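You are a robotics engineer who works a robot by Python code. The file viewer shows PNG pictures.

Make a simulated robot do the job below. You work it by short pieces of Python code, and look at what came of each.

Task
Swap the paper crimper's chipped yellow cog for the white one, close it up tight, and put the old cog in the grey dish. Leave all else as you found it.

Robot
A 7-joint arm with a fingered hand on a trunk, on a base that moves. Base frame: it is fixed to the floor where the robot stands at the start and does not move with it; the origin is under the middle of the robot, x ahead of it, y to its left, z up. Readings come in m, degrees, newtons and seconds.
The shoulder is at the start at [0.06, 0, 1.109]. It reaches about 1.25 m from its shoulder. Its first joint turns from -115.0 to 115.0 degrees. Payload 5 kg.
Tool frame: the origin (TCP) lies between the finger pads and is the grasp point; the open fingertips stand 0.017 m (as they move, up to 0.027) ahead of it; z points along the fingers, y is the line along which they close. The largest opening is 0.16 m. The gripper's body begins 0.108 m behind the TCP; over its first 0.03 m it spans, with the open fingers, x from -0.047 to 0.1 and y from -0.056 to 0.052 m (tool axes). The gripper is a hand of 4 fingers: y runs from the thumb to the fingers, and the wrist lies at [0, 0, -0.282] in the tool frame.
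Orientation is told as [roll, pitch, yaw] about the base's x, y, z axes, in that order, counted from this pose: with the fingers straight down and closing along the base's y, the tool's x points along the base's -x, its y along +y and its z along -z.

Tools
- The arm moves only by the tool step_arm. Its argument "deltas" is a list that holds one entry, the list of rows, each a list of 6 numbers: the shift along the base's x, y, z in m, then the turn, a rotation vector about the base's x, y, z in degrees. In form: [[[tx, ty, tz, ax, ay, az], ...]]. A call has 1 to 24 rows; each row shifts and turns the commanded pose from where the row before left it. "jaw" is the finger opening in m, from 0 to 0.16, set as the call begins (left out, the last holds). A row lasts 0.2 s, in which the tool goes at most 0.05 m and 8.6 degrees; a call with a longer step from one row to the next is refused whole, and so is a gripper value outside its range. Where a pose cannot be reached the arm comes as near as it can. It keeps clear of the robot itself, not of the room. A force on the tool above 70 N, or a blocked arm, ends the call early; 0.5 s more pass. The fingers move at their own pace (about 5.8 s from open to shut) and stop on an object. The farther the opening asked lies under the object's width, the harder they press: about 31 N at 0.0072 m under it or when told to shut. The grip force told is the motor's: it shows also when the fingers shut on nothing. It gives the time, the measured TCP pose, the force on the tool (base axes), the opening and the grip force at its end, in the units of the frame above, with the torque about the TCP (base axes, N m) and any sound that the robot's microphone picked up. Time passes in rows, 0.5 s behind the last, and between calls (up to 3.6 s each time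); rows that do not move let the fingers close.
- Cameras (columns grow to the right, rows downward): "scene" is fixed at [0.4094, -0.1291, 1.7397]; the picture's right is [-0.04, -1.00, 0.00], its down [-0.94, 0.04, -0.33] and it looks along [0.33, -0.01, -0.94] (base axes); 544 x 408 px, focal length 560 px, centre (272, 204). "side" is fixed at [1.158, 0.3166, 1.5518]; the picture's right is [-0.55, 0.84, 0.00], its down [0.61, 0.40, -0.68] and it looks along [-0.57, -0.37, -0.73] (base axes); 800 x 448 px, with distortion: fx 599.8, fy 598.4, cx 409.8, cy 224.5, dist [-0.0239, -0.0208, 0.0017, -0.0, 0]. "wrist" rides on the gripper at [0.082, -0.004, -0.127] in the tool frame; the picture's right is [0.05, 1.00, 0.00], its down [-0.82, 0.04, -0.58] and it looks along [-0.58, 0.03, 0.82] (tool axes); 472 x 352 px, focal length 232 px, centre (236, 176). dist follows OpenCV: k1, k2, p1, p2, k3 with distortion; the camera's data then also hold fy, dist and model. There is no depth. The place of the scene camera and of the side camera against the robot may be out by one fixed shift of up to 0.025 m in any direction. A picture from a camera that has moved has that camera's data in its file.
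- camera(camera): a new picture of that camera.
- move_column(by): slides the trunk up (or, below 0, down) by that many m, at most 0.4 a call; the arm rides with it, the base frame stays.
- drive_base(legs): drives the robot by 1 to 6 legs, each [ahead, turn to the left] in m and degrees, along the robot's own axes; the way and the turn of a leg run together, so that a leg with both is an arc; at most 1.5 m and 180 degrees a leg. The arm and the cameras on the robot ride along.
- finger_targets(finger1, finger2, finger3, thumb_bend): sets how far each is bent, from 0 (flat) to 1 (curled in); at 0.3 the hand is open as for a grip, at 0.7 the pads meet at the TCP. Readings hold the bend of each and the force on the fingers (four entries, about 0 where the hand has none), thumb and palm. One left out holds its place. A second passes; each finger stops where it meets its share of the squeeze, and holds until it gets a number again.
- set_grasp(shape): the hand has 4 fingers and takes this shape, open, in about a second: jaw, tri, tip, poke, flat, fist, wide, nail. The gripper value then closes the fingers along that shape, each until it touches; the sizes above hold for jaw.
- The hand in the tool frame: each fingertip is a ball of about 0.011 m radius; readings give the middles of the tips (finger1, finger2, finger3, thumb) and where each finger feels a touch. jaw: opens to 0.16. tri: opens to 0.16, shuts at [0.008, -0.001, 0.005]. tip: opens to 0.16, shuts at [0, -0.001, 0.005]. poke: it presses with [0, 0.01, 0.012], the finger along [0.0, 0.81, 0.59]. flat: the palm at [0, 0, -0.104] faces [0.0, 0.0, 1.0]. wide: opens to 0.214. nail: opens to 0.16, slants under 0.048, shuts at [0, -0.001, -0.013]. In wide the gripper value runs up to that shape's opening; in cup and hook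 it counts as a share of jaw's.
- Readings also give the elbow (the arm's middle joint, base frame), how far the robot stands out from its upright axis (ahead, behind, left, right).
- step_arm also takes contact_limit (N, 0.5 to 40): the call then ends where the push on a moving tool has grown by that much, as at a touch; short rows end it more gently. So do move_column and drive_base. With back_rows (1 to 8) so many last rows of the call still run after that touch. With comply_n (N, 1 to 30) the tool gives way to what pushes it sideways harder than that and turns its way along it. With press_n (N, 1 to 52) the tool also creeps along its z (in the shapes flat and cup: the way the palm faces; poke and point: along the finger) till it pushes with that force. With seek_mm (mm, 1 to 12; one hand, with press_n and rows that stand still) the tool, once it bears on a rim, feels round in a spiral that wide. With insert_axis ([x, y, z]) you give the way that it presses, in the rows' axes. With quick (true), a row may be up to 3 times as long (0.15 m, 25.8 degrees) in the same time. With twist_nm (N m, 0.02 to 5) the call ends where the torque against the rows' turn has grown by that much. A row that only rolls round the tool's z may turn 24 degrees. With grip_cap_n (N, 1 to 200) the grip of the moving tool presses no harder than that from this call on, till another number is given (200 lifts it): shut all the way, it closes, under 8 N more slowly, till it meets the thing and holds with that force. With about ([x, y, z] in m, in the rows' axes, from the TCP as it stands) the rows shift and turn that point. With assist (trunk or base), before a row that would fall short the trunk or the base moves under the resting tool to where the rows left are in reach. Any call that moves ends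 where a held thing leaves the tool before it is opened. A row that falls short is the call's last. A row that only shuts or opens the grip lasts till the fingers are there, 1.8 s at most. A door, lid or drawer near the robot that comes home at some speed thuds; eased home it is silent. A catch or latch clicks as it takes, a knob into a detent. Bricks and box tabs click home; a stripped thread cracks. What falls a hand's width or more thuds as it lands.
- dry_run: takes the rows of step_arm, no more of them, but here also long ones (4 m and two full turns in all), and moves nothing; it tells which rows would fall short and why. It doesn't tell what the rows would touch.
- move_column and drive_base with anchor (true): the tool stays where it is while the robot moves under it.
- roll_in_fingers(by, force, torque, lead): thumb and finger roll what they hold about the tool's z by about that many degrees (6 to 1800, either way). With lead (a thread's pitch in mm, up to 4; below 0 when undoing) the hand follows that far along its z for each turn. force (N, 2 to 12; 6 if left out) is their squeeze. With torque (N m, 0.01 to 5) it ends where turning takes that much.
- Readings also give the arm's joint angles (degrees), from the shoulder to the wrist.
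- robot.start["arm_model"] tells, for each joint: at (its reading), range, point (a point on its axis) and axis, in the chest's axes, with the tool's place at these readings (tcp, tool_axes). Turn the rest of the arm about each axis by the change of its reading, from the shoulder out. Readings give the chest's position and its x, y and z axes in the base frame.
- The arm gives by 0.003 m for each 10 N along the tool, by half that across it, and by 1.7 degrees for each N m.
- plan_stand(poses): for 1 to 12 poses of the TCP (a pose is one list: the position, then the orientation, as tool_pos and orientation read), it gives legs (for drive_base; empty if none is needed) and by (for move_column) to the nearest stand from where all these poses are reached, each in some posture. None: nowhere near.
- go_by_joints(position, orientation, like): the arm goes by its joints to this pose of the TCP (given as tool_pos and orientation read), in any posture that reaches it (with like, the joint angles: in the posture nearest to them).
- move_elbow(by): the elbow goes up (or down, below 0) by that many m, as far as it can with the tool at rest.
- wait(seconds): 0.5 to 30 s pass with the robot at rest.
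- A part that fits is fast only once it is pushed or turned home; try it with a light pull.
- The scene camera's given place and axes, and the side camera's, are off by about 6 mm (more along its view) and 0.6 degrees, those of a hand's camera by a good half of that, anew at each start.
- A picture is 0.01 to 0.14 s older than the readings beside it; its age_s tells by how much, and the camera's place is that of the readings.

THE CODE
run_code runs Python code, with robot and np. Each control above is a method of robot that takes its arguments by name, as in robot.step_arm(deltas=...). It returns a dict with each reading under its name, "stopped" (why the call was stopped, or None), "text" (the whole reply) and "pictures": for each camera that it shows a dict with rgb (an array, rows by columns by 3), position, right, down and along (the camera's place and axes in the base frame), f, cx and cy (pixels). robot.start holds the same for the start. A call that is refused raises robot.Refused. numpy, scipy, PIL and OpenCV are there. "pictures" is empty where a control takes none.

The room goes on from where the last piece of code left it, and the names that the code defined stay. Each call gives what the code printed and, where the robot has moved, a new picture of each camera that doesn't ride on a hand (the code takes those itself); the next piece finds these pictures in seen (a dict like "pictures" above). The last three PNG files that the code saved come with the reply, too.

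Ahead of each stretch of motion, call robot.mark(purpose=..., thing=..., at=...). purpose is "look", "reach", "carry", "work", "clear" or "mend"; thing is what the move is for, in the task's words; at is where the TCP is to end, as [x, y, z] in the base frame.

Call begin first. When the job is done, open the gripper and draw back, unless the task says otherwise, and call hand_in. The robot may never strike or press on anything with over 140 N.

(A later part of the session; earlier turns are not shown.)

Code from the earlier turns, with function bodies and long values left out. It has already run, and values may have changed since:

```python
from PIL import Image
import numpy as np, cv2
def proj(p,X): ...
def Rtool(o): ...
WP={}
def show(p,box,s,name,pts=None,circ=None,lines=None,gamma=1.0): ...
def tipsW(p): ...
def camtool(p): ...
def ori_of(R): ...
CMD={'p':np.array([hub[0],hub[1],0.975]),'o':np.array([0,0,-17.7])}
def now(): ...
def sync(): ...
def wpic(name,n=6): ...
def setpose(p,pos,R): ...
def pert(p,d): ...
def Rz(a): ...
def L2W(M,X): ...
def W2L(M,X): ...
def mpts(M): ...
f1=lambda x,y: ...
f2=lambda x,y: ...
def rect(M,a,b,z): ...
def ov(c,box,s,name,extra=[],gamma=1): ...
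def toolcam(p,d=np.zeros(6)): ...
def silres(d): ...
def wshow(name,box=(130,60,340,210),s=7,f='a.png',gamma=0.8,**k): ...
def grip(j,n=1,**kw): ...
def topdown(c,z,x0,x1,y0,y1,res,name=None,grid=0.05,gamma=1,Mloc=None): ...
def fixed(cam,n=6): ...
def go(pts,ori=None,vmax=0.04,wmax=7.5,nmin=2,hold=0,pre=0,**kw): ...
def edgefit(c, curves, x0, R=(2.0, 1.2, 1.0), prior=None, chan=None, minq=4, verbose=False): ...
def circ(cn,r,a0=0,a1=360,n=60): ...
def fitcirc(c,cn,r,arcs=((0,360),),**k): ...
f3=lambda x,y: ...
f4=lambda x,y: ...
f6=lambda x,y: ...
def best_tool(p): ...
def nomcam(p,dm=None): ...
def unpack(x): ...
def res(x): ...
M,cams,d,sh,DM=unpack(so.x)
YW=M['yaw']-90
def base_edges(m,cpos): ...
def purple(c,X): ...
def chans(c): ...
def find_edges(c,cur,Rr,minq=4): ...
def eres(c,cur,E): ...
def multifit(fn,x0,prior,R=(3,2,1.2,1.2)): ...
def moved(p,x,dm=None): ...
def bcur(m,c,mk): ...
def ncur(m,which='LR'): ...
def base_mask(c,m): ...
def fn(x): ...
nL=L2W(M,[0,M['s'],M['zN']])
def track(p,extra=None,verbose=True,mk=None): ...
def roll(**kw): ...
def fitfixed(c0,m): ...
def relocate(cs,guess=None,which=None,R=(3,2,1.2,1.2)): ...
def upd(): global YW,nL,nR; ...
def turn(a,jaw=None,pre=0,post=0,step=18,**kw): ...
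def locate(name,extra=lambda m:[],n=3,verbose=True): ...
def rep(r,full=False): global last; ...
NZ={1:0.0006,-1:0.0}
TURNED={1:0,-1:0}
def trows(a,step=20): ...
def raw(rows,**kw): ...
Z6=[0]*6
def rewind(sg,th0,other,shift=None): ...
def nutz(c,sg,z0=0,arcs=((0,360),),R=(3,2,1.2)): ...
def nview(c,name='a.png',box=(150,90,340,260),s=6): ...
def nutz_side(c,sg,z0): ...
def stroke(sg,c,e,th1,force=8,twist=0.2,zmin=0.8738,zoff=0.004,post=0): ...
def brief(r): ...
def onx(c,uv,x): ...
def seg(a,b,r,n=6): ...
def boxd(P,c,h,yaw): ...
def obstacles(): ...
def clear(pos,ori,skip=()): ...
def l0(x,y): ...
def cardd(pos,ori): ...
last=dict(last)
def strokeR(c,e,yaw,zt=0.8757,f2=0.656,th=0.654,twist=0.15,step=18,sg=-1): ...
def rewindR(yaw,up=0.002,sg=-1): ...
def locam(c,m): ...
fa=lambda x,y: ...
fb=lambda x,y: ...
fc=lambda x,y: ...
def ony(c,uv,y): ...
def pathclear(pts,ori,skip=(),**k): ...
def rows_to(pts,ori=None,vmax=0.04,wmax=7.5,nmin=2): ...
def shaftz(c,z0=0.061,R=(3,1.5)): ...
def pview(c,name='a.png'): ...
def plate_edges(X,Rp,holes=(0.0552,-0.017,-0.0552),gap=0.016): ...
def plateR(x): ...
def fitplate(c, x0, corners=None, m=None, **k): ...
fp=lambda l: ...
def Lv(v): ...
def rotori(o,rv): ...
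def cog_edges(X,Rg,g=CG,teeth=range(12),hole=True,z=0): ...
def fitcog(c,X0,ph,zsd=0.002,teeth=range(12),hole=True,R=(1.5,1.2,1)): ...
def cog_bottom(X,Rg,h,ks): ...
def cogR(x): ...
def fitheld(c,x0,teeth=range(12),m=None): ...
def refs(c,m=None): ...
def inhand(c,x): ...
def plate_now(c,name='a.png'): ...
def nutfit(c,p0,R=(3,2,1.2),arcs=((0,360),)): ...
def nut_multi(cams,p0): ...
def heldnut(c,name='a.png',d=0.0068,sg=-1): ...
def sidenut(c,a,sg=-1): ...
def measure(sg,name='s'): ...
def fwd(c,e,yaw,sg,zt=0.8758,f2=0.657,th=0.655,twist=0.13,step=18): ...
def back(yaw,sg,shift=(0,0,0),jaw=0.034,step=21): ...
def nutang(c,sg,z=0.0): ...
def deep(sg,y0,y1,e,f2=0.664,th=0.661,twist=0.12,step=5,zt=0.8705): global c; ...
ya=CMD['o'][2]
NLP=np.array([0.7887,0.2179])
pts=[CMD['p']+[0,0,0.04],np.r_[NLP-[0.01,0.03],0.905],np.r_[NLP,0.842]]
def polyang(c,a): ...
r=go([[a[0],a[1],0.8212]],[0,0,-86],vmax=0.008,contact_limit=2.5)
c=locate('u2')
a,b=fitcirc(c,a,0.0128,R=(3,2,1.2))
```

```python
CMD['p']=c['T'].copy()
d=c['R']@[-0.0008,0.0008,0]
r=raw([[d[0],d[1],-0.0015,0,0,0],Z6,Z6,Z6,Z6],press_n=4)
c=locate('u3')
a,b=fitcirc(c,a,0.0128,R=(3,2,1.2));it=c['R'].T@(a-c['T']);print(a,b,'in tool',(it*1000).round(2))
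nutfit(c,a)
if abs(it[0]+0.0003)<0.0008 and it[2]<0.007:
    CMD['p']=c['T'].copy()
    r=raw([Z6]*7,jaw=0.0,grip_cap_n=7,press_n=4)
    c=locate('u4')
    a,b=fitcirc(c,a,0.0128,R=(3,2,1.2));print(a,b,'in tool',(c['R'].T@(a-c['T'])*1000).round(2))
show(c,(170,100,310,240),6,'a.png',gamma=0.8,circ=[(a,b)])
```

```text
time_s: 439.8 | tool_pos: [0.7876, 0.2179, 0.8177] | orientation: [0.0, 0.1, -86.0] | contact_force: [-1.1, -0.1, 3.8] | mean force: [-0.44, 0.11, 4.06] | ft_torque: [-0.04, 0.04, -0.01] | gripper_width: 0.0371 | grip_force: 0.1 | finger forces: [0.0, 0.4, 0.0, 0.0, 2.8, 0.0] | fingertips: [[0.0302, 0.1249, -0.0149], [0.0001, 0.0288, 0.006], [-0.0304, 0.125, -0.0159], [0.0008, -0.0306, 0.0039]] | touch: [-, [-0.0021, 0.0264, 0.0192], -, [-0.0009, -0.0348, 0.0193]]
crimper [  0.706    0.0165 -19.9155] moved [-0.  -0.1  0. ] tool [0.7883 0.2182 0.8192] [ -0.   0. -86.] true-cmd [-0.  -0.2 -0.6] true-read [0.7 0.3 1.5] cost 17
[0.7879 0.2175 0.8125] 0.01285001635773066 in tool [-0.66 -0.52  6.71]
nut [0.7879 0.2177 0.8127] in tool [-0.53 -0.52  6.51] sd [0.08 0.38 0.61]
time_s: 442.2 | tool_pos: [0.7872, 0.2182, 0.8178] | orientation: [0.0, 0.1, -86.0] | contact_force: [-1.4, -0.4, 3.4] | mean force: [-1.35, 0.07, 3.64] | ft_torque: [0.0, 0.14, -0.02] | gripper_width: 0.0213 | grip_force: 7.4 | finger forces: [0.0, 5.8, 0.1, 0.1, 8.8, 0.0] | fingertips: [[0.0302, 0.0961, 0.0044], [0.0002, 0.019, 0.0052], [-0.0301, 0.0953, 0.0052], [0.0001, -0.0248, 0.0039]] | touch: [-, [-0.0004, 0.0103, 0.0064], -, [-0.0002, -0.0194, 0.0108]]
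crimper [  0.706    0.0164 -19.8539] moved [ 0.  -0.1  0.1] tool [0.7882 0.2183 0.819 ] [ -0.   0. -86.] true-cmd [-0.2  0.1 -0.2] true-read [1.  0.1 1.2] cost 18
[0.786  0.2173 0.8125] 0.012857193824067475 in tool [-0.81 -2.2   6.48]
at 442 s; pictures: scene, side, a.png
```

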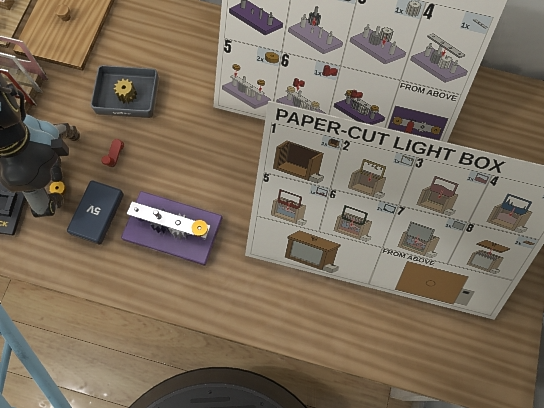

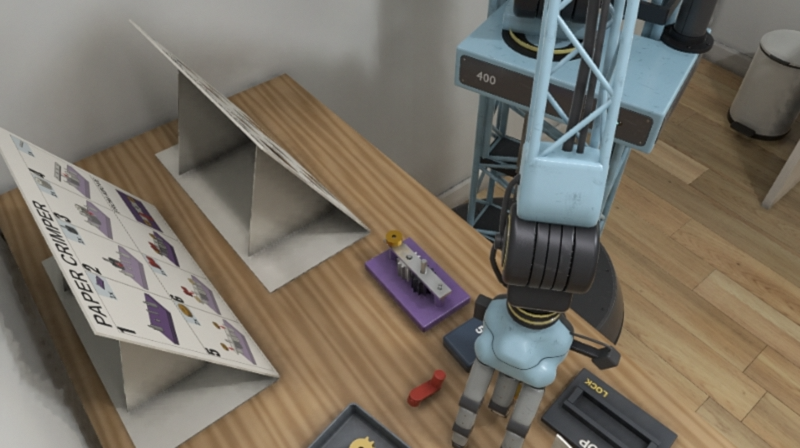

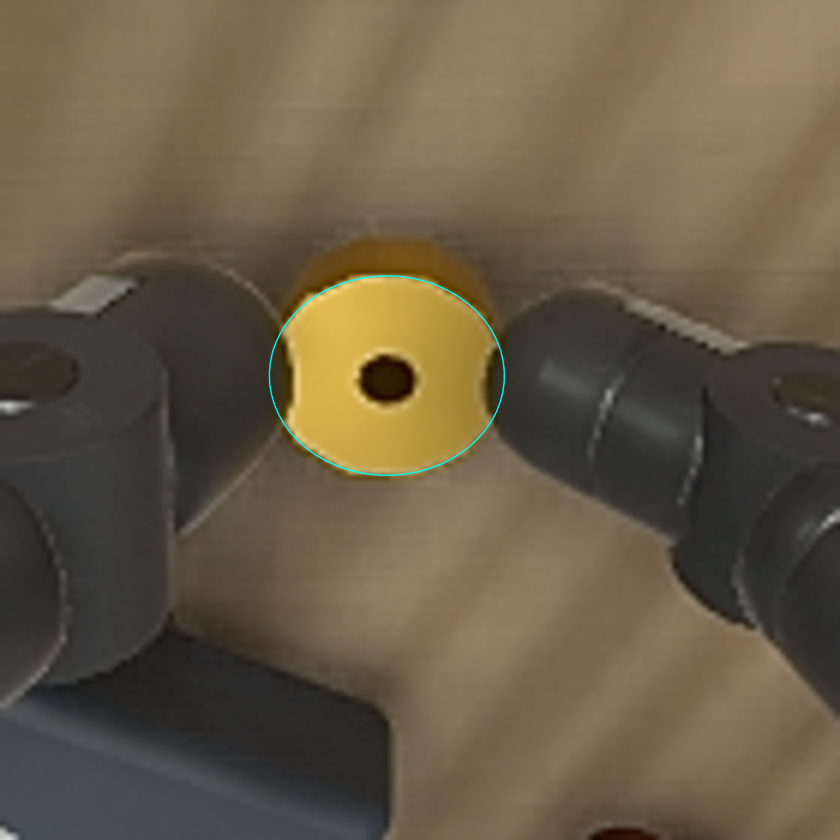

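```python
CMD['p']=c['T'].copy();CMD['o']=ori_of(c['R'])
robot.mark(purpose='carry',thing='second thumb nut',at=[float(nL[0]),float(nL[1]),0.8758])
r=raw([[0,0,0.001,0,0,0],[0,0,0.0015,0,0,0],[0,0,0.002,0,0,0],[0,0,0.002,0,0,0],[0,0,0.001,0,0,0]])
c=locate('u5')
a,b=fitcirc(c,c['T']+c['R']@[-0.0008,-0.0018,0.0068],0.0128,R=(3,2,1.2));NT=c['R'].T@(a-c['T']);print(b,'in tool',(NT*1000).round(2))
show(c,(170,100,310,240),6,'b.png',gamma=0.8,circ=[(a,b)])
ff=r['finger forces'];assert not r['stopped'] and min(ff[1],ff[4])>4.5 and r['touch'][1][2]+r['touch'][3][2]<0.0165
CMD['p']=c['T'].copy()
M.update(x=0.7063,y=0.0166,yaw=-20.0);upd()
o1=[0,0,YW+50]
hv=np.r_[nL[:2],0.8635+0.003+0.012]-Rtool(o1)@NT;print(hv)
pts=[CMD['p']+[-0.002,-0.004,0.04],CMD['p']+[-0.015,-0.04,0.072],np.r_[hv[:2]+[0.004,0.010],0.901],hv]
ROT=[0.3,0.9];pathclear(pts,o1,vmax=0.012)
r=go(pts,o1,vmax=0.012);ROT=[0,1]
c=locate('u6');a,l=heldnut(c,sg=1);sidenut(c,a,1);
```

```text
time_s: 443.7 | tool_pos: [0.7876, 0.2174, 0.8238] | orientation: [0.0, 0.1, -86.0] | contact_force: [0.7, 0.6, -0.2] | ft_torque: [0.0, -0.01, 0.01] | gripper_width: 0.021 | grip_force: 6.6 | finger forces: [0.0, 5.8, 0.1, 0.1, 5.4, 0.0] | fingertips: [[0.0292, 0.0952, 0.0039], [0.0002, 0.019, 0.0052], [-0.0301, 0.0944, 0.0052], [0.0001, -0.0248, 0.0039]] | touch: [-, [-0.0003, 0.011, 0.0058], -, [0.0005, -0.0138, 0.0076]]
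crimper [  0.7061   0.0165 -19.8902] moved [ 0.1  0.1 -0. ] tool [0.7881 0.2185 0.8248] [  0.   0. -86.] true-cmd [-0.   0.3 -1.6] true-read [0.5 1.1 1. ] cost 16
0.0128255697312293 in tool [-0.81 -2.1   6.8 ]
[0.7266 0.0702 0.8853]
[('dish', 24), ('rack', 25), ('rack', 27), ('rack', 29), ('rack', 35), ('battery', 43), ('battery', 48), ('battery', 54), ('crank', 54), ('crank', 52), ('works', 50), ('works', 38), ('works', 28), ('works', 20), ('works', 15), ('works', 15), ('works', 15), ('works', 10), ('works', 3), ('works', 0)]
time_s: 448.1 | tool_pos: [0.7274, 0.0701, 0.8853] | orientation: [0.0, 0.1, -60.3] | contact_force: [0.1, 0.5, -1.1] | ft_torque: [0.03, 0.01, -0.01] | gripper_width: 0.021 | grip_force: 6.7 | finger forces: [0.1, 5.8, 0.0, 0.1, 5.4, 0.0] | fingertips: [[0.0292, 0.0952, 0.0039], [0.0002, 0.019, 0.0052], [-0.0301, 0.0944, 0.0052], [0.0001, -0.0248, 0.0039]] | touch: [-, [-0.0007, 0.0108, 0.006], -, [-0.0005, -0.014, 0.007]]
  cmd [0.7266 0.0702 0.8853] [  0.   0. -60.] cam [0.7281 0.0709 0.887 ] [  0.13  -0.17 -60.3 ]
crimper [  0.7057   0.0168 -20.1029] moved [-0.6  0.2 -0.1] tool [0.7279 0.0702 0.8853] [  0.1  -0.  -60.3] true-cmd [ 1.3 -0.   0. ] true-read [0.5 0.1 0. ] cost 18
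r 12.81 in tool [-0.79 -2.14  6.8 ] top rel. tight [ 1.76  0.47 12.22]
two-camera top rel. tight [ 1.95  0.4  11.88] in tool [-0.99 -2.07  7.14]
at 448 s; pictures: scene, side, b.png, a.png
```

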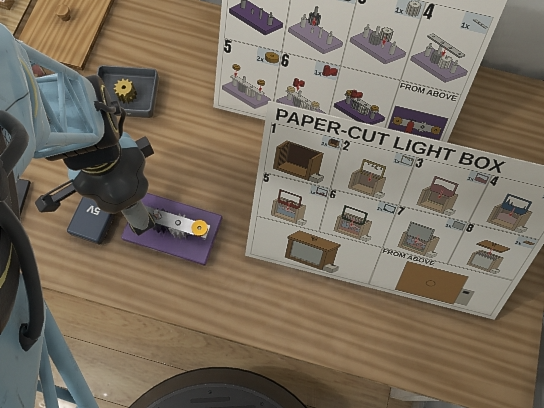

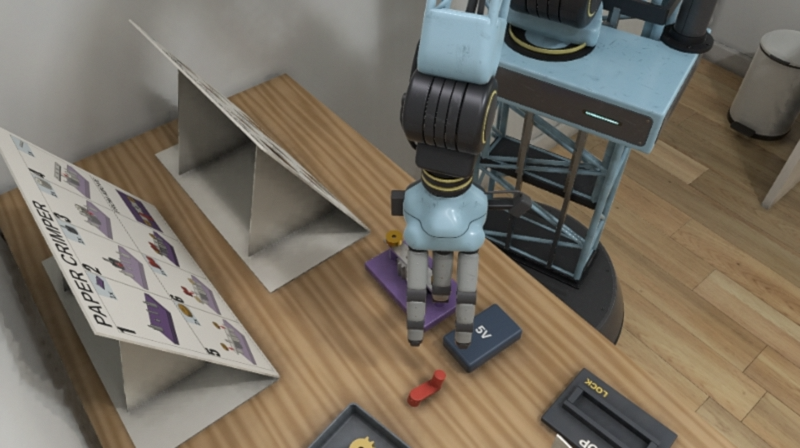

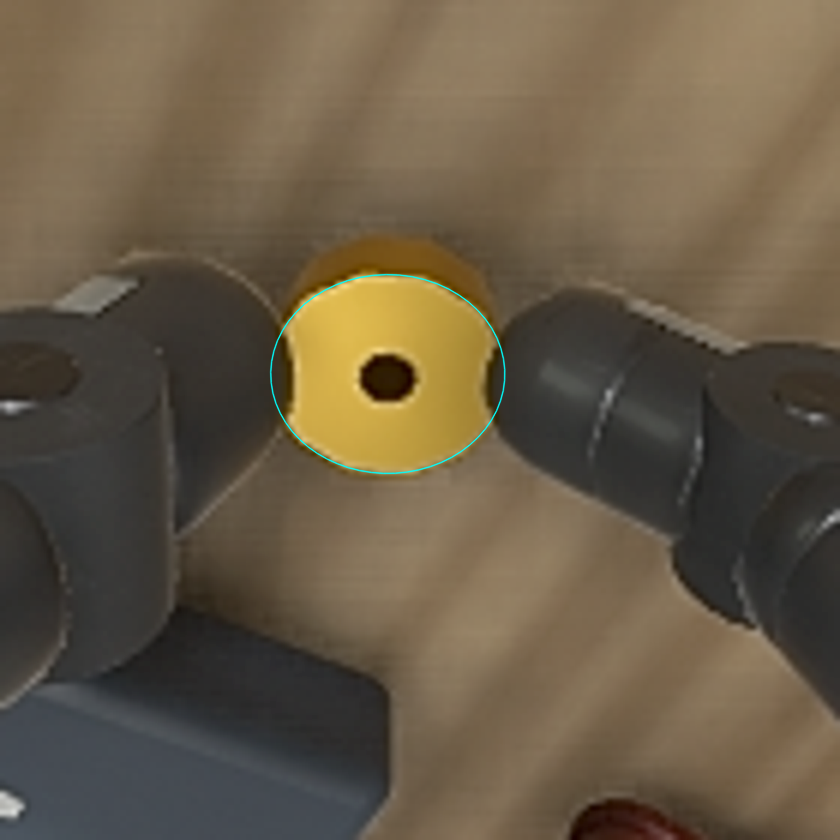

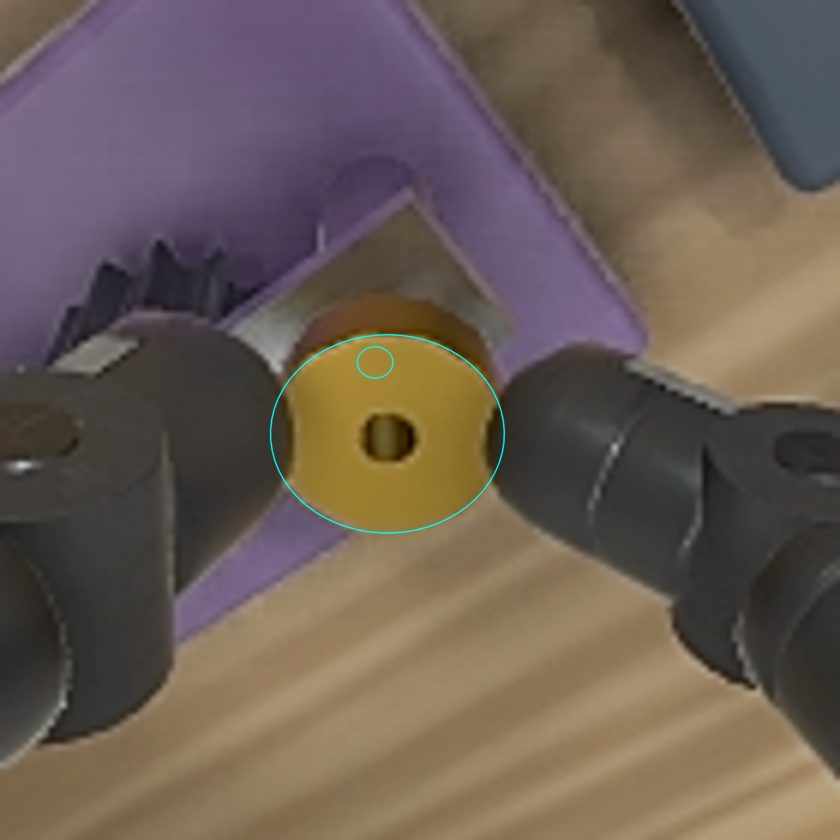

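```python
CMD['p']=c['T'].copy();CMD['o']=ori_of(c['R'])
r=raw([list(Lv([-0.0011,-0.0003,-0.001]))+[0,0,0],[0,0,-0.0007,0,0,0]],contact_limit=2.5)
c=locate('u7');a,l=heldnut(c,sg=1)
if np.linalg.norm(l[:2])<0.0014:
    CMD['p']=c['T'].copy();n_=int(round((l[2]-0.0024)/0.001))
    r=raw([list(Lv([-0.5*l[0],-0.5*l[1],-0.0005]))+[0,0,0]]+[[0,0,-(l[2]-0.0029)/n_,0,0,0]]*n_,contact_limit=3)
    c=locate('u8');a,l=heldnut(c,sg=1)
```

```text
time_s: 449.0 | tool_pos: [0.7264, 0.0709, 0.8826] | orientation: [0.0, 0.0, -60.3] | contact_force: [0.2, -0.3, -0.6] | ft_torque: [0.0, 0.02, 0.0] | gripper_width: 0.021 | grip_force: 7.2 | finger forces: [0.1, 5.7, 0.1, 0.0, 5.4, 0.0] | fingertips: [[0.0292, 0.0952, 0.0039], [0.0002, 0.019, 0.0052], [-0.0301, 0.0944, 0.0052], [0.0001, -0.0248, 0.0039]] | touch: [-, [0.0006, 0.0111, 0.006], -, [0.0003, -0.0141, 0.007]]
crimper [  0.7058   0.0169 -20.1153] moved [ 0.2  0.1 -0. ] tool [0.7261 0.0708 0.8826] [  0.   -0.1 -60.3] true-cmd [-0.6  0.5 -1.1] true-read [-0.3 -0.1 -0. ] cost 16
r 12.82 in tool [-0.8  -2.07  6.8 ] top rel. tight [-0.21  0.31  9.45]
time_s: 450.8 | tool_pos: [0.7265, 0.0696, 0.8759] | orientation: [0.0, 0.0, -60.2] | contact_force: [0.7, -0.8, -0.8] | ft_torque: [0.02, 0.0, -0.02] | gripper_width: 0.0209 | grip_force: 6.7 | finger forces: [0.0, 6.0, 0.1, 0.0, 5.1, 0.1] | fingertips: [[0.0292, 0.0952, 0.0039], [0.0002, 0.019, 0.0052], [-0.0301, 0.0944, 0.0052], [0.0001, -0.0248, 0.0039]] | touch: [-, [-0.0004, 0.0111, 0.0072], -, [0.0, -0.0138, 0.0067]]
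crimper [  0.7058   0.0168 -20.1126] moved [-0. -0.  0.] tool [0.7257 0.0701 0.8767] [  0.   -0.1 -60.2] true-cmd [-0.4 -0.5  1.2] true-read [-0.8  0.5  0.8] cost 16
r 12.9 in tool [-0.83 -2.17  6.8 ] top rel. tight [-0.37 -0.49  3.56]
at 451 s; pictures: scene, side, a.png
```

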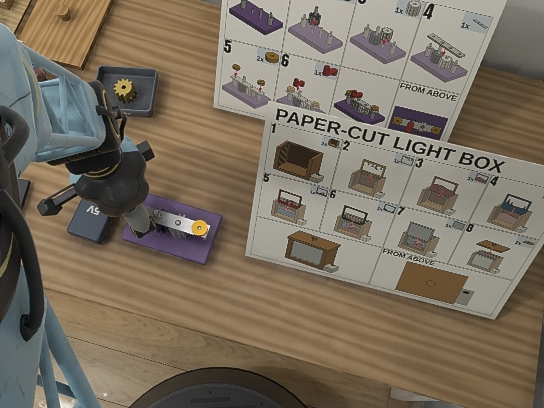

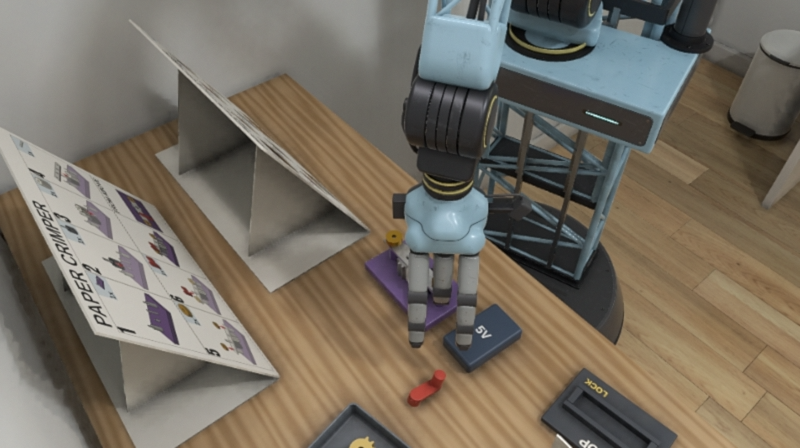

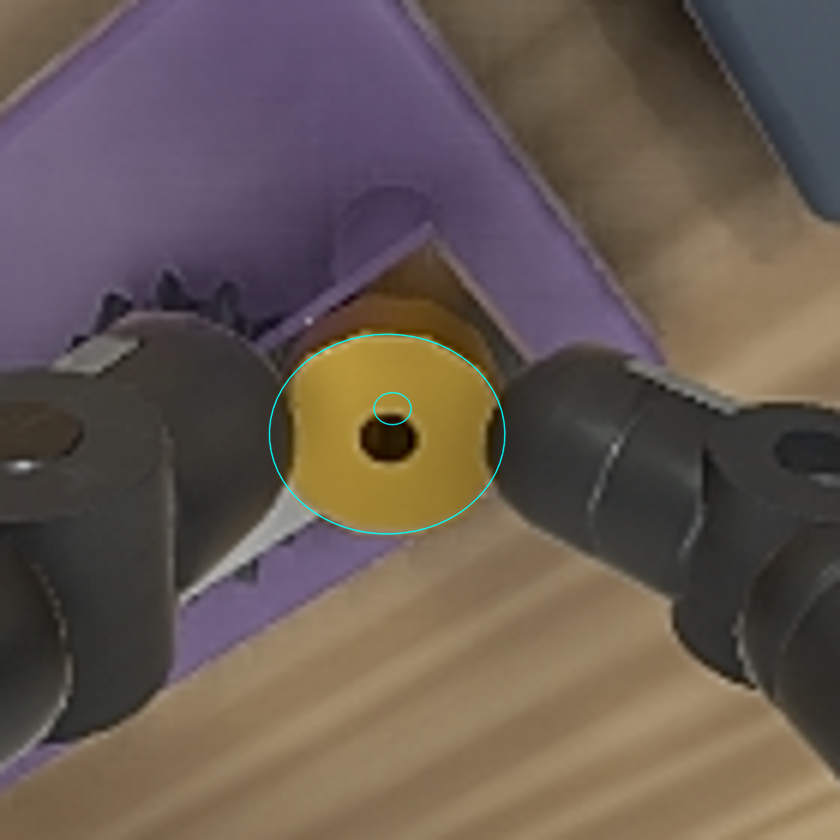

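```python
CMD['p']=c['T'].copy();CMD['o']=np.array([0,0,-60.0]);NZ[1]=0.003;TURNED[1]=0
robot.mark(purpose='work',thing='second thumb nut',at=[float(nL[0]),float(nL[1]),0.8755])
off=(c['T']-nL)*[1,1,0];print(off)
n_=13;da=-104/n_;rows=[[0,0,-0.0011,0,0,0]]
for k in range(n_): rows.append(list((Rz(da*(k+1))-Rz(da*k))@off*1.15)+[0,0,da])
r=raw(rows,twist_nm=0.13);TURNED[1]+=CMD['o'][2]+60
QUIET=True
c,e=measure(1);nview(c,'b.png')
assert not r['stopped']
c,e=back(-59,1,(e[0]*0.9,e[1]*0.9,0),jaw=0.033)
nview(c)
```

```text
[0.0009 0.0015 0.    ]
time_s: 454.0 | tool_pos: [0.7267, 0.0663, 0.8757] | orientation: [0.2, -0.1, -164.2] | contact_force: [-0.9, 1.5, 1.9] | ft_torque: [0.04, 0.03, 0.04] | gripper_width: 0.0204 | grip_force: 7.2 | finger forces: [0.0, 5.6, 0.0, 0.1, 7.7, 0.0] | fingertips: [[0.0292, 0.0952, 0.0039], [0.0002, 0.019, 0.0052], [-0.0301, 0.0944, 0.0052], [-0.0003, -0.0243, 0.0037]] | touch: [-, [0.0001, 0.0109, 0.0078], -, [0.0006, -0.0149, 0.007]]
   nut up 2.3 side 2.55 turned -104 err [-1.1  1.8 -9.3] z 0.8757 crimper 0.7063 0.0167 -20.1
457.0 [0.7254, 0.0674, 0.8756] 0.0317 [0.0, 0.0, 0.1, 0.0, 0.0, 0.1]
   nut up 2.38 side -0.28 turned -104 err [-1.   0.9 -8.7] z 0.875 crimper 0.7059 0.0168 -20.1
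at 457 s; pictures: scene, side, b.png, a.png
```

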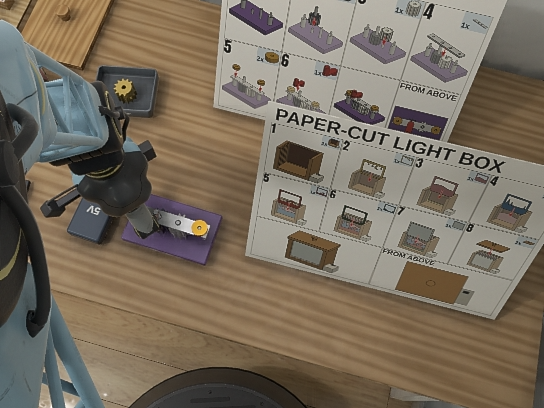

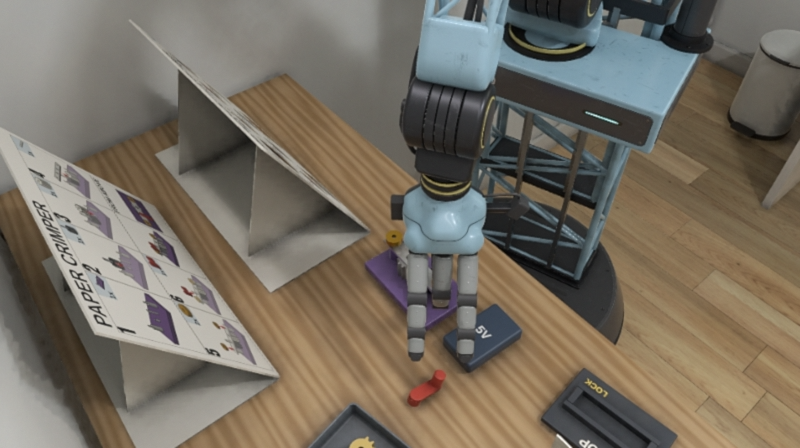

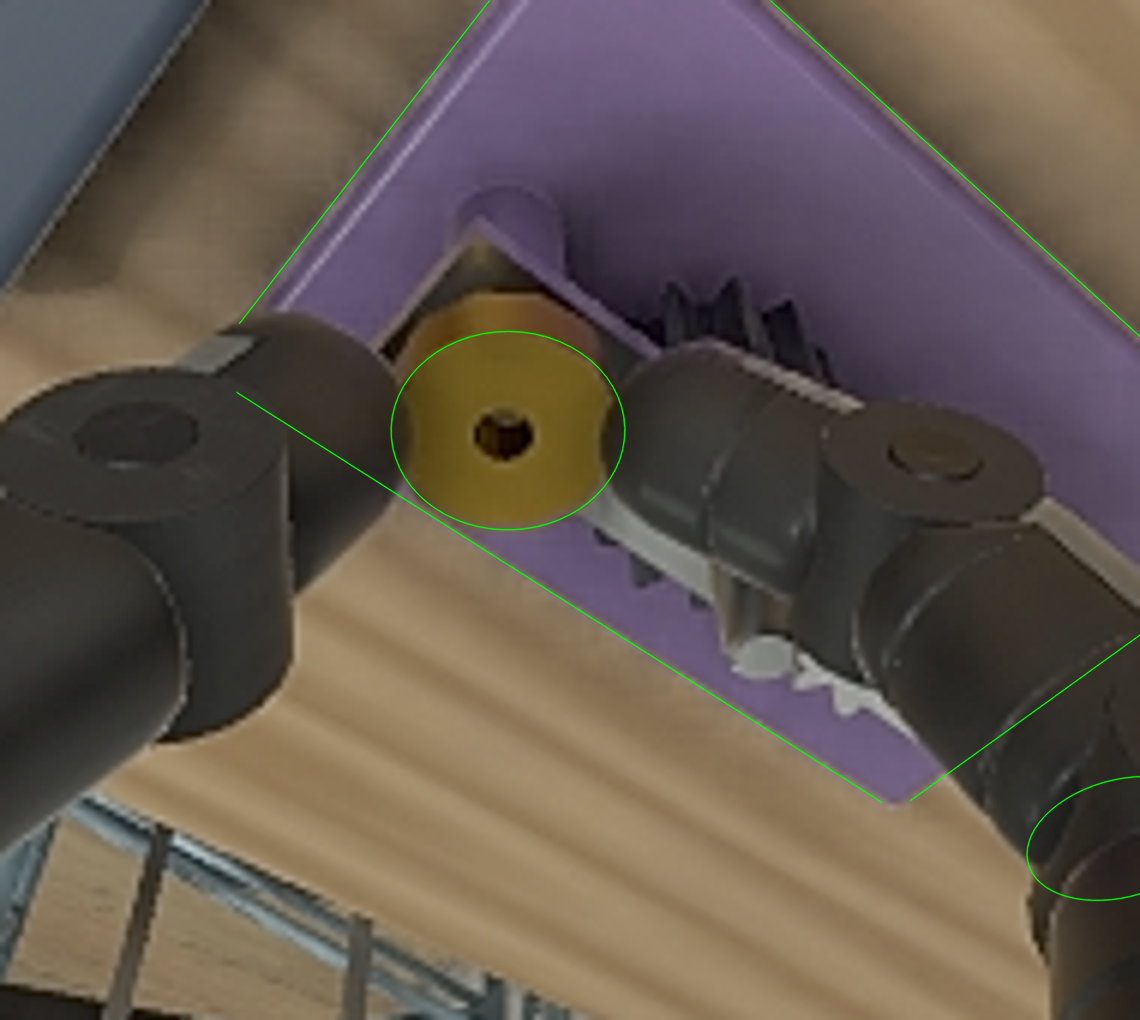

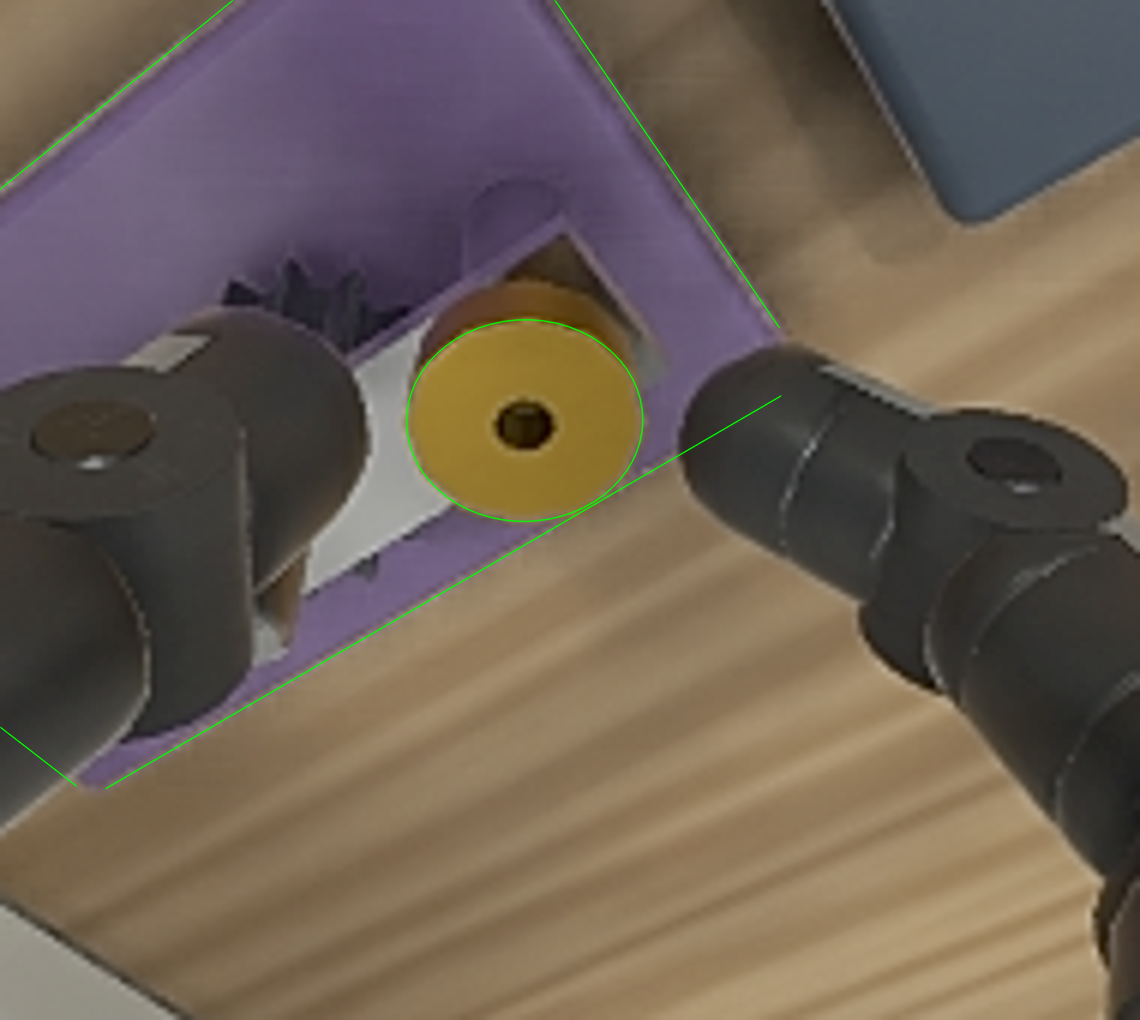

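```python
def cycleL(c,e,zt=0.8752,f2=0.657,th=0.655,step=18,rewind=True):
    r=fwd(c,e*0.8,-165,1,zt=zt,f2=f2,th=th,step=step,twist=0.12)
    c,e=measure(1);nutang(c,1,NZ[1])
    assert not r['stopped'],r['stopped']
    assert abs(M['x']-0.7062)<0.0015 and abs(M['y']-0.0167)<0.0015 and abs(M['yaw']+20.1)<1,'moved'
    if not rewind: return c,e
    sh=np.r_[0.6*e[:2]*(np.linalg.norm(e[:2])>0.0012),0.7*(zt-c['T'][2])*(abs(zt-c['T'][2])>0.0008)]
    return back(-59,1,sh,jaw=0.033)
for k in range(3): c,e=cycleL(c,e)
nview(c)
```

```text
458.1 [0.725, 0.0676, 0.8752] 0.1362 [0.0, 4.8, 0.0, 0.1, 7.0, 0.0] [-0.6, -0.3, 0.08]
460.0 [0.7254, 0.0677, 0.8744] 0.136 [0.0, 4.5, 0.0, 0.0, 7.1, 0.1]
   F [-3.5, 2.4, 0.4] [0.01, 0.05, 0.05] [None, [0.0009, 0.0116, 0.0068], None, [-0.0013, -0.013, 0.0071]]
   nut up 1.87 side 2.59 turned -210 err [-0.1  0.1 -9.3] z 0.8756 crimper 0.7063 0.0168 -20.2
   nut angle (mod 30) 15.9 amp 0.19 tool -165.8
462.2 [0.7256, 0.0681, 0.8747] 0.0338 [0.1, 0.0, 0.1, 0.0, 0.0, 0.1]
   nut up 1.79 side -0.49 turned -210 err [ 0.   0.4 -7.7] z 0.8741 crimper 0.7059 0.0168 -20.0
462.8 [0.725, 0.0683, 0.8758] 0.0338 [0.0, 0.0, 0.0, 0.1, 0.0, 0.1]
464.1 [0.7252, 0.068, 0.876] 0.1362 [0.1, 5.6, 0.0, 0.0, 5.7, 0.0] [0.41, 0.07, 0.51]
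466.0 [0.7253, 0.0677, 0.8754] 0.1361 [0.0, 5.4, 0.0, 0.0, 4.7, 0.0]
   F [1.8, -0.9, 0.6] [-0.02, -0.02, 0.03] [None, [-0.0011, 0.0129, 0.0077], None, [0.002, -0.0123, 0.0077]]
   nut up 1.79 side 2.06 turned -316 err [ 0.7  0.  -9.3] z 0.8756 crimper 0.7063 0.0167 -20.1
   nut angle (mod 30) 28.9 amp 0.15 tool -165.4
468.4 [0.7256, 0.068, 0.8757] 0.0312 [0.0, 0.0, 0.1, 0.0, 0.0, 0.1]
   nut up 1.37 side 1.51 turned -316 err [-0.1 -0.1 -9.1] z 0.8754 crimper 0.7058 0.0167 -20.0
469.4 [0.7258, 0.0678, 0.8755] 0.1363 [0.0, 3.6, 0.0, 0.0, 3.4, 0.0] [0.35, -0.01, 0.25]
471.2 [0.7257, 0.0679, 0.875] 0.1358 [0.0, 3.5, 0.0, 0.0, 5.0, 0.0]
   F [0.4, 2.3, 0.2] [0.02, -0.03, 0.06] [None, [0.0007, 0.0134, 0.0071], None, [-0.0004, -0.012, 0.008]]
   nut up 1.27 side 1.71 turned -422 err [ 0.2 -0.1 -8.9] z 0.8752 crimper 0.7063 0.0166 -20.0
   nut angle (mod 30) 16.0 amp 0.14 tool -165.5
473.7 [0.7251, 0.0678, 0.8777] 0.0336 [0.1, 0.0, 0.0, 0.0, 0.1, 0.0]
   nut up 1.4 side 1.78 turned -422 err [ -0.1   0.6 -10. ] z 0.8763 crimper 0.7058 0.0168 -20.1
at 474 s; pictures: scene, side, a.png
```

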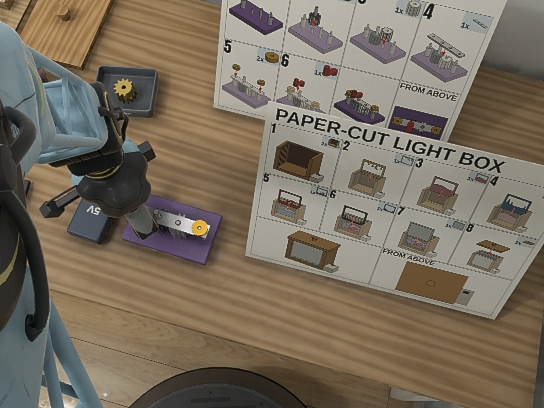

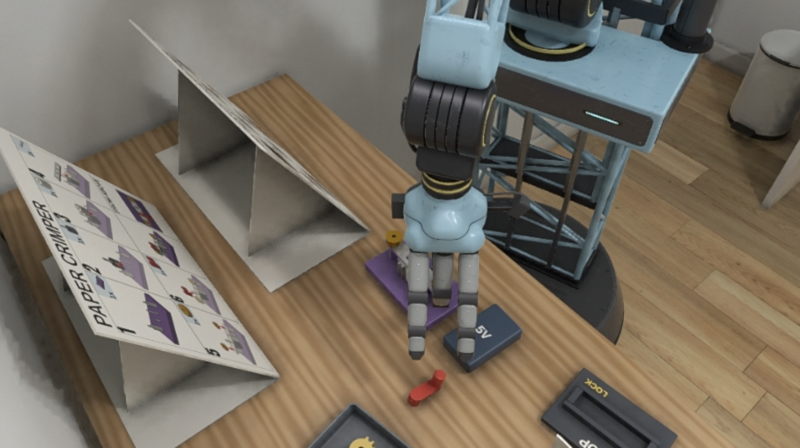

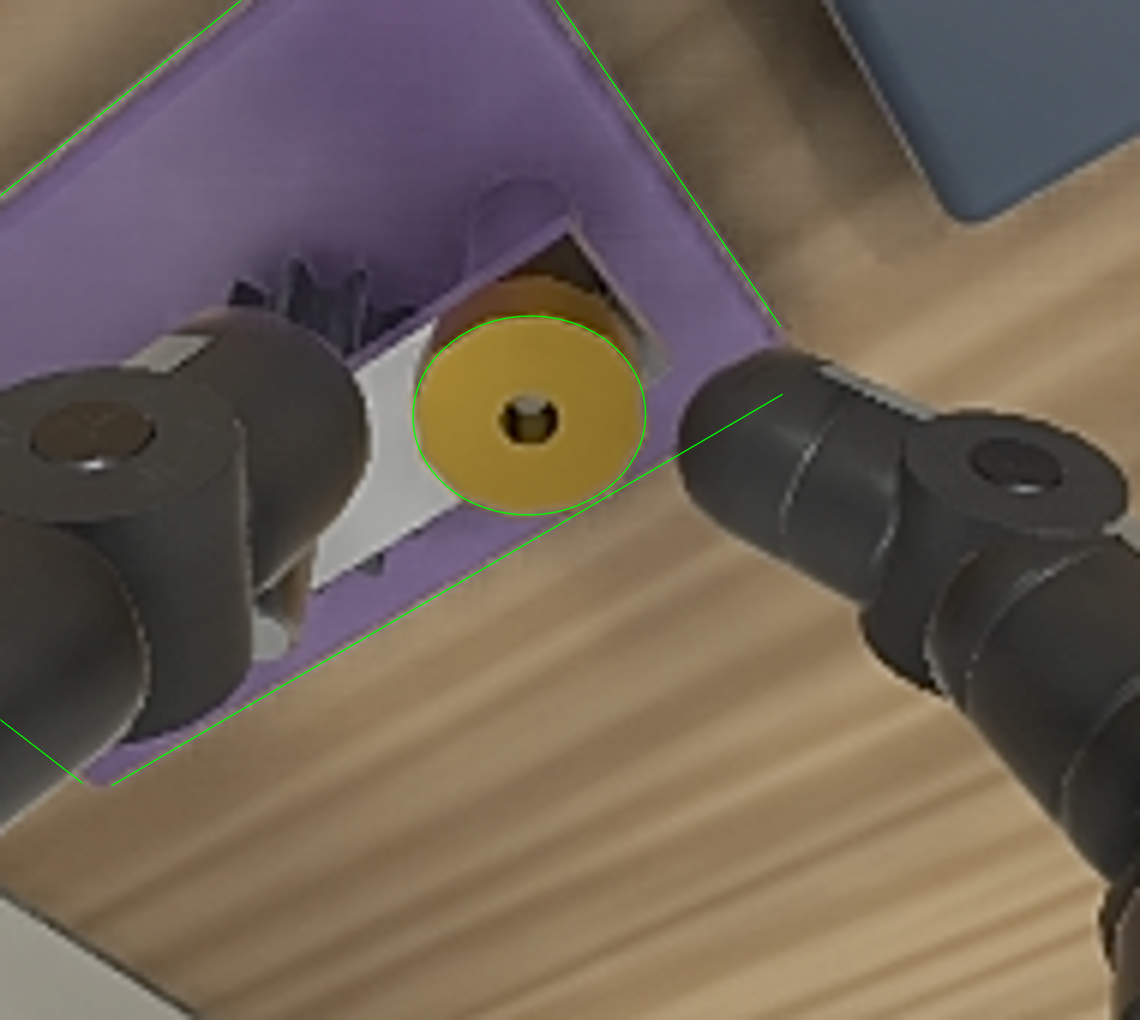

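```python
for k in range(5): c,e=cycleL(c,e,zt=0.875,f2=0.658,th=0.656)
nview(c)
```

```text
474.2 [0.7244, 0.0675, 0.8761] 0.0336 [0.0, 0.1, 0.0, 0.1, 0.1, 0.0]
475.4 [0.7263, 0.0676, 0.8778] 0.1363 [0.0, 5.2, 0.1, 0.0, 4.0, 0.0] [0.82, 0.51, 0.61]
477.3 [0.725, 0.0678, 0.8747] 0.1372 [0.1, 2.3, 0.0, 0.0, 3.5, 0.1]
   F [-0.5, 1.2, 2.1] [0.02, 0.03, 0.04] [None, [0.0002, 0.013, 0.0082], None, [0.0014, -0.0133, 0.0078]]
   nut up 1.17 side 1.53 turned -528 err [ 0.3  0.6 -8.7] z 0.875 crimper 0.7061 0.0167 -20.0
   nut angle (mod 30) 3.2 amp 0.16 tool -165.0
479.7 [0.7238, 0.0679, 0.8752] 0.0316 [0.0, 0.1, 0.0, 0.1, 0.1, 0.1]
   nut up 1.01 side 0.97 turned -528 err [ 0.6 -0.3 -8.6] z 0.8749 crimper 0.7059 0.0168 -20.2
480.8 [0.7258, 0.0683, 0.8761] 0.1367 [0.1, 4.7, 0.0, 0.1, 2.1, 0.1] [1.18, 0.48, -0.02]
482.7 [0.7254, 0.0681, 0.8757] 0.1361 [0.1, 2.2, 0.0, 0.0, 4.4, 0.0]
   F [-3.3, 0.4, 1.0] [0.05, 0.05, 0.03] [None, [-0.001, 0.0134, 0.008], None, [0.0008, -0.0124, 0.0081]]
   nut up 0.97 side 0.89 turned -634 err [ 0.7 -0.1 -8.6] z 0.875 crimper 0.7062 0.0168 -20.0
   nut angle (mod 30) 27.4 amp 0.18 tool -165.6
485.1 [0.7247, 0.067, 0.8743] 0.0335 [0.0, 0.0, 0.1, 0.0, 0.1, 0.1]
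   nut up 0.81 side -1.48 turned -634 err [-0.4 -0.1 -7.8] z 0.8742 crimper 0.7058 0.0168 -19.9
486.2 [0.7248, 0.0671, 0.8743] 0.1367 [0.0, 5.0, 0.0, 0.0, 4.3, 0.1] [-0.07, -0.14, 0.5]
488.1 [0.7242, 0.0682, 0.8763] 0.1357 [0.0, 3.9, 0.1, 0.0, 4.8, 0.0]
   F [-0.2, 0.9, 0.0] [0.02, -0.03, 0.05] [None, [0.0003, 0.0125, 0.0086], None, [-0.0005, -0.0128, 0.0084]]
   nut up 0.6 side 0.41 turned -740 err [ 0.4  0.  -9.1] z 0.8754 crimper 0.7063 0.0167 -20.0
   nut angle (mod 30) 19.6 amp 0.13 tool -165.4
490.3 [0.7243, 0.0672, 0.8757] 0.0325 [0.0, 0.0, 0.1, 0.1, 0.1, 0.0]
   nut up 0.47 side 0.69 turned -740 err [ 0.2  1.  -8.8] z 0.8751 crimper 0.7058 0.0168 -20.1
491.6 [0.725, 0.0677, 0.8759] 0.1364 [0.0, 5.8, 0.0, 0.0, 3.2, 0.0] [1.36, 0.84, 0.45]
493.4 [0.7261, 0.0683, 0.8769] 0.1361 [0.1, 4.6, 0.1, 0.0, 4.1, 0.0]
   F [-0.7, -1.5, 1.1] [-0.01, 0.0, 0.02] [None, [0.0, 0.0131, 0.0088], None, [-0.0006, -0.0138, 0.0101]]
   nut up 0.6 side 0.05 turned -846 err [ -0.5   0.8 -10. ] z 0.8763 crimper 0.7061 0.0167 -20.0
   nut angle (mod 30) 16.4 amp 0.19 tool -165.3
495.8 [0.7241, 0.0671, 0.8752] 0.0345 [0.1, 0.1, 0.0, 0.0, 0.0, 0.1]
   nut up 0.21 side 0.13 turned -846 err [ 0.1  0.4 -8.2] z 0.8745 crimper 0.7058 0.0167 -20.0
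497.1 [0.7244, 0.0673, 0.8755] 0.1361 [0.0, 4.9, 0.1, 0.0, 4.5, 0.1] [0.45, 0.34, 0.95]
499.0 [0.7245, 0.0669, 0.8752] 0.1371 [0.0, 1.0, 0.0, 0.1, 2.3, 0.0]
   F [-0.4, 1.1, -0.3] [0.02, 0.04, 0.03] [None, [0.0, 0.012, 0.0086], None, [0.0004, -0.0144, 0.0093]]
   nut up -0.17 side 0.25 turned -952 err [ 0.1  0.3 -8.6] z 0.8749 crimper 0.7063 0.0167 -20.0
   nut angle (mod 30) 4.2 amp 0.13 tool -165.1
501.4 [0.7256, 0.0668, 0.8753] 0.0317 [0.0, 0.0, 0.0, 0.1, 0.0, 0.1]
   nut up 0.08 side 0.22 turned -952 err [-0.6  1.1 -8.9] z 0.8752 crimper 0.7058 0.0169 -20.0
at 501 s; pictures: scene, side, a.png
```

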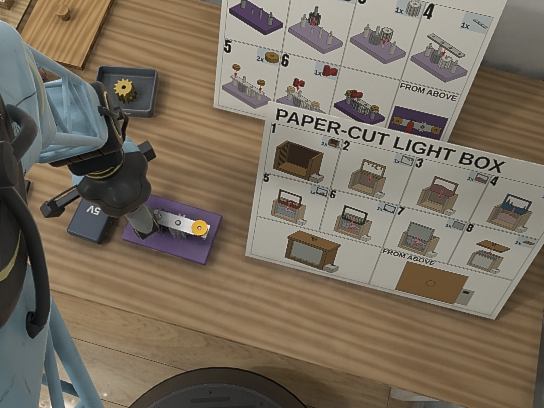

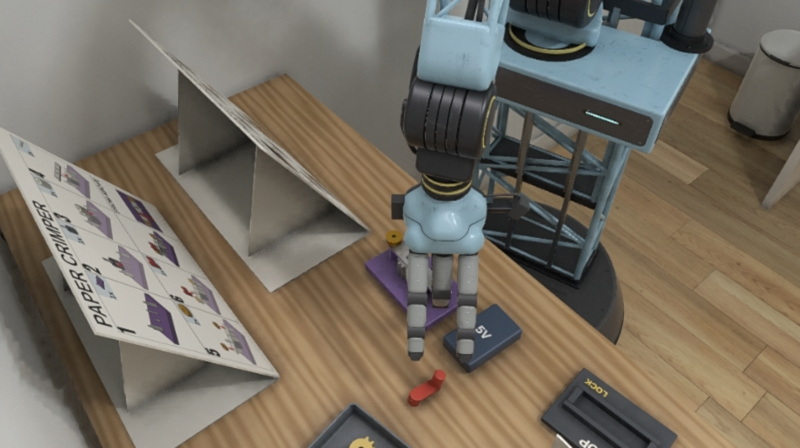

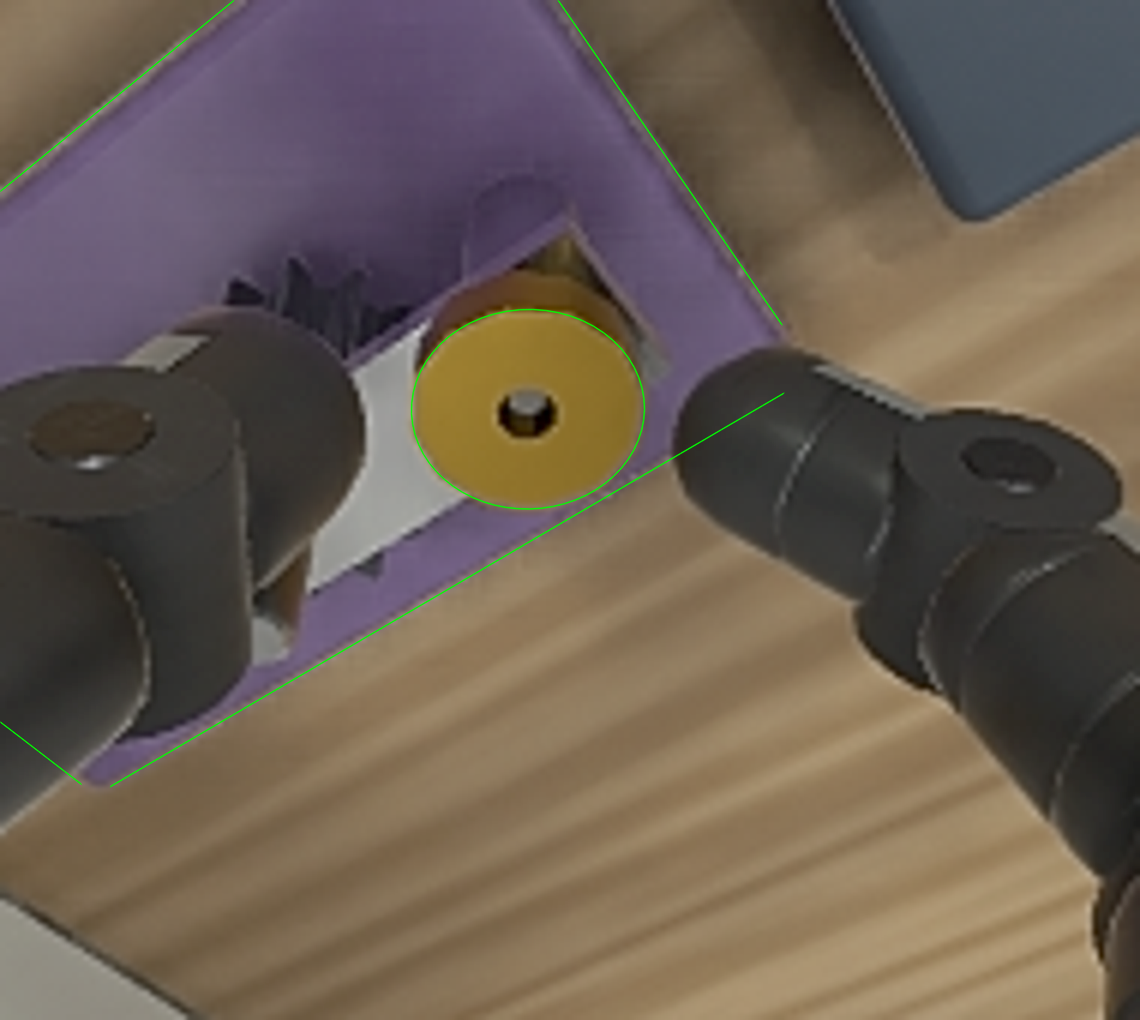

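```python
c,e=cycleL(c,e,zt=0.8745,f2=0.661,th=0.659,step=15,rewind=False)
print(last['ft_torque'],last['finger forces'])
nview(c)
```

```text
502.6 [0.7257, 0.0674, 0.8754] 0.1364 [0.1, 6.3, 0.1, 0.1, 3.2, 0.0] [1.57, 0.81, 0.41]
504.9 [0.7259, 0.0676, 0.8755] 0.1358 [0.0, 6.1, 0.0, 0.0, 3.1, 0.0]
   F [0.4, -3.9, 3.3] [-0.06, -0.04, 0.01] [None, [-0.001, 0.0125, 0.0094], None, [0.0003, -0.013, 0.0091]]
   nut up -0.21 side -0.16 turned -1058 err [-0.4  0.3 -8.5] z 0.8748 crimper 0.7062 0.0166 -20.0
   nut angle (mod 30) 23.4 amp 0.12 tool -165.2
[-0.06, -0.04, 0.01] [0.0, 6.1, 0.0, 0.0, 3.1, 0.0]
at 505 s; pictures: scene, side, a.png
```

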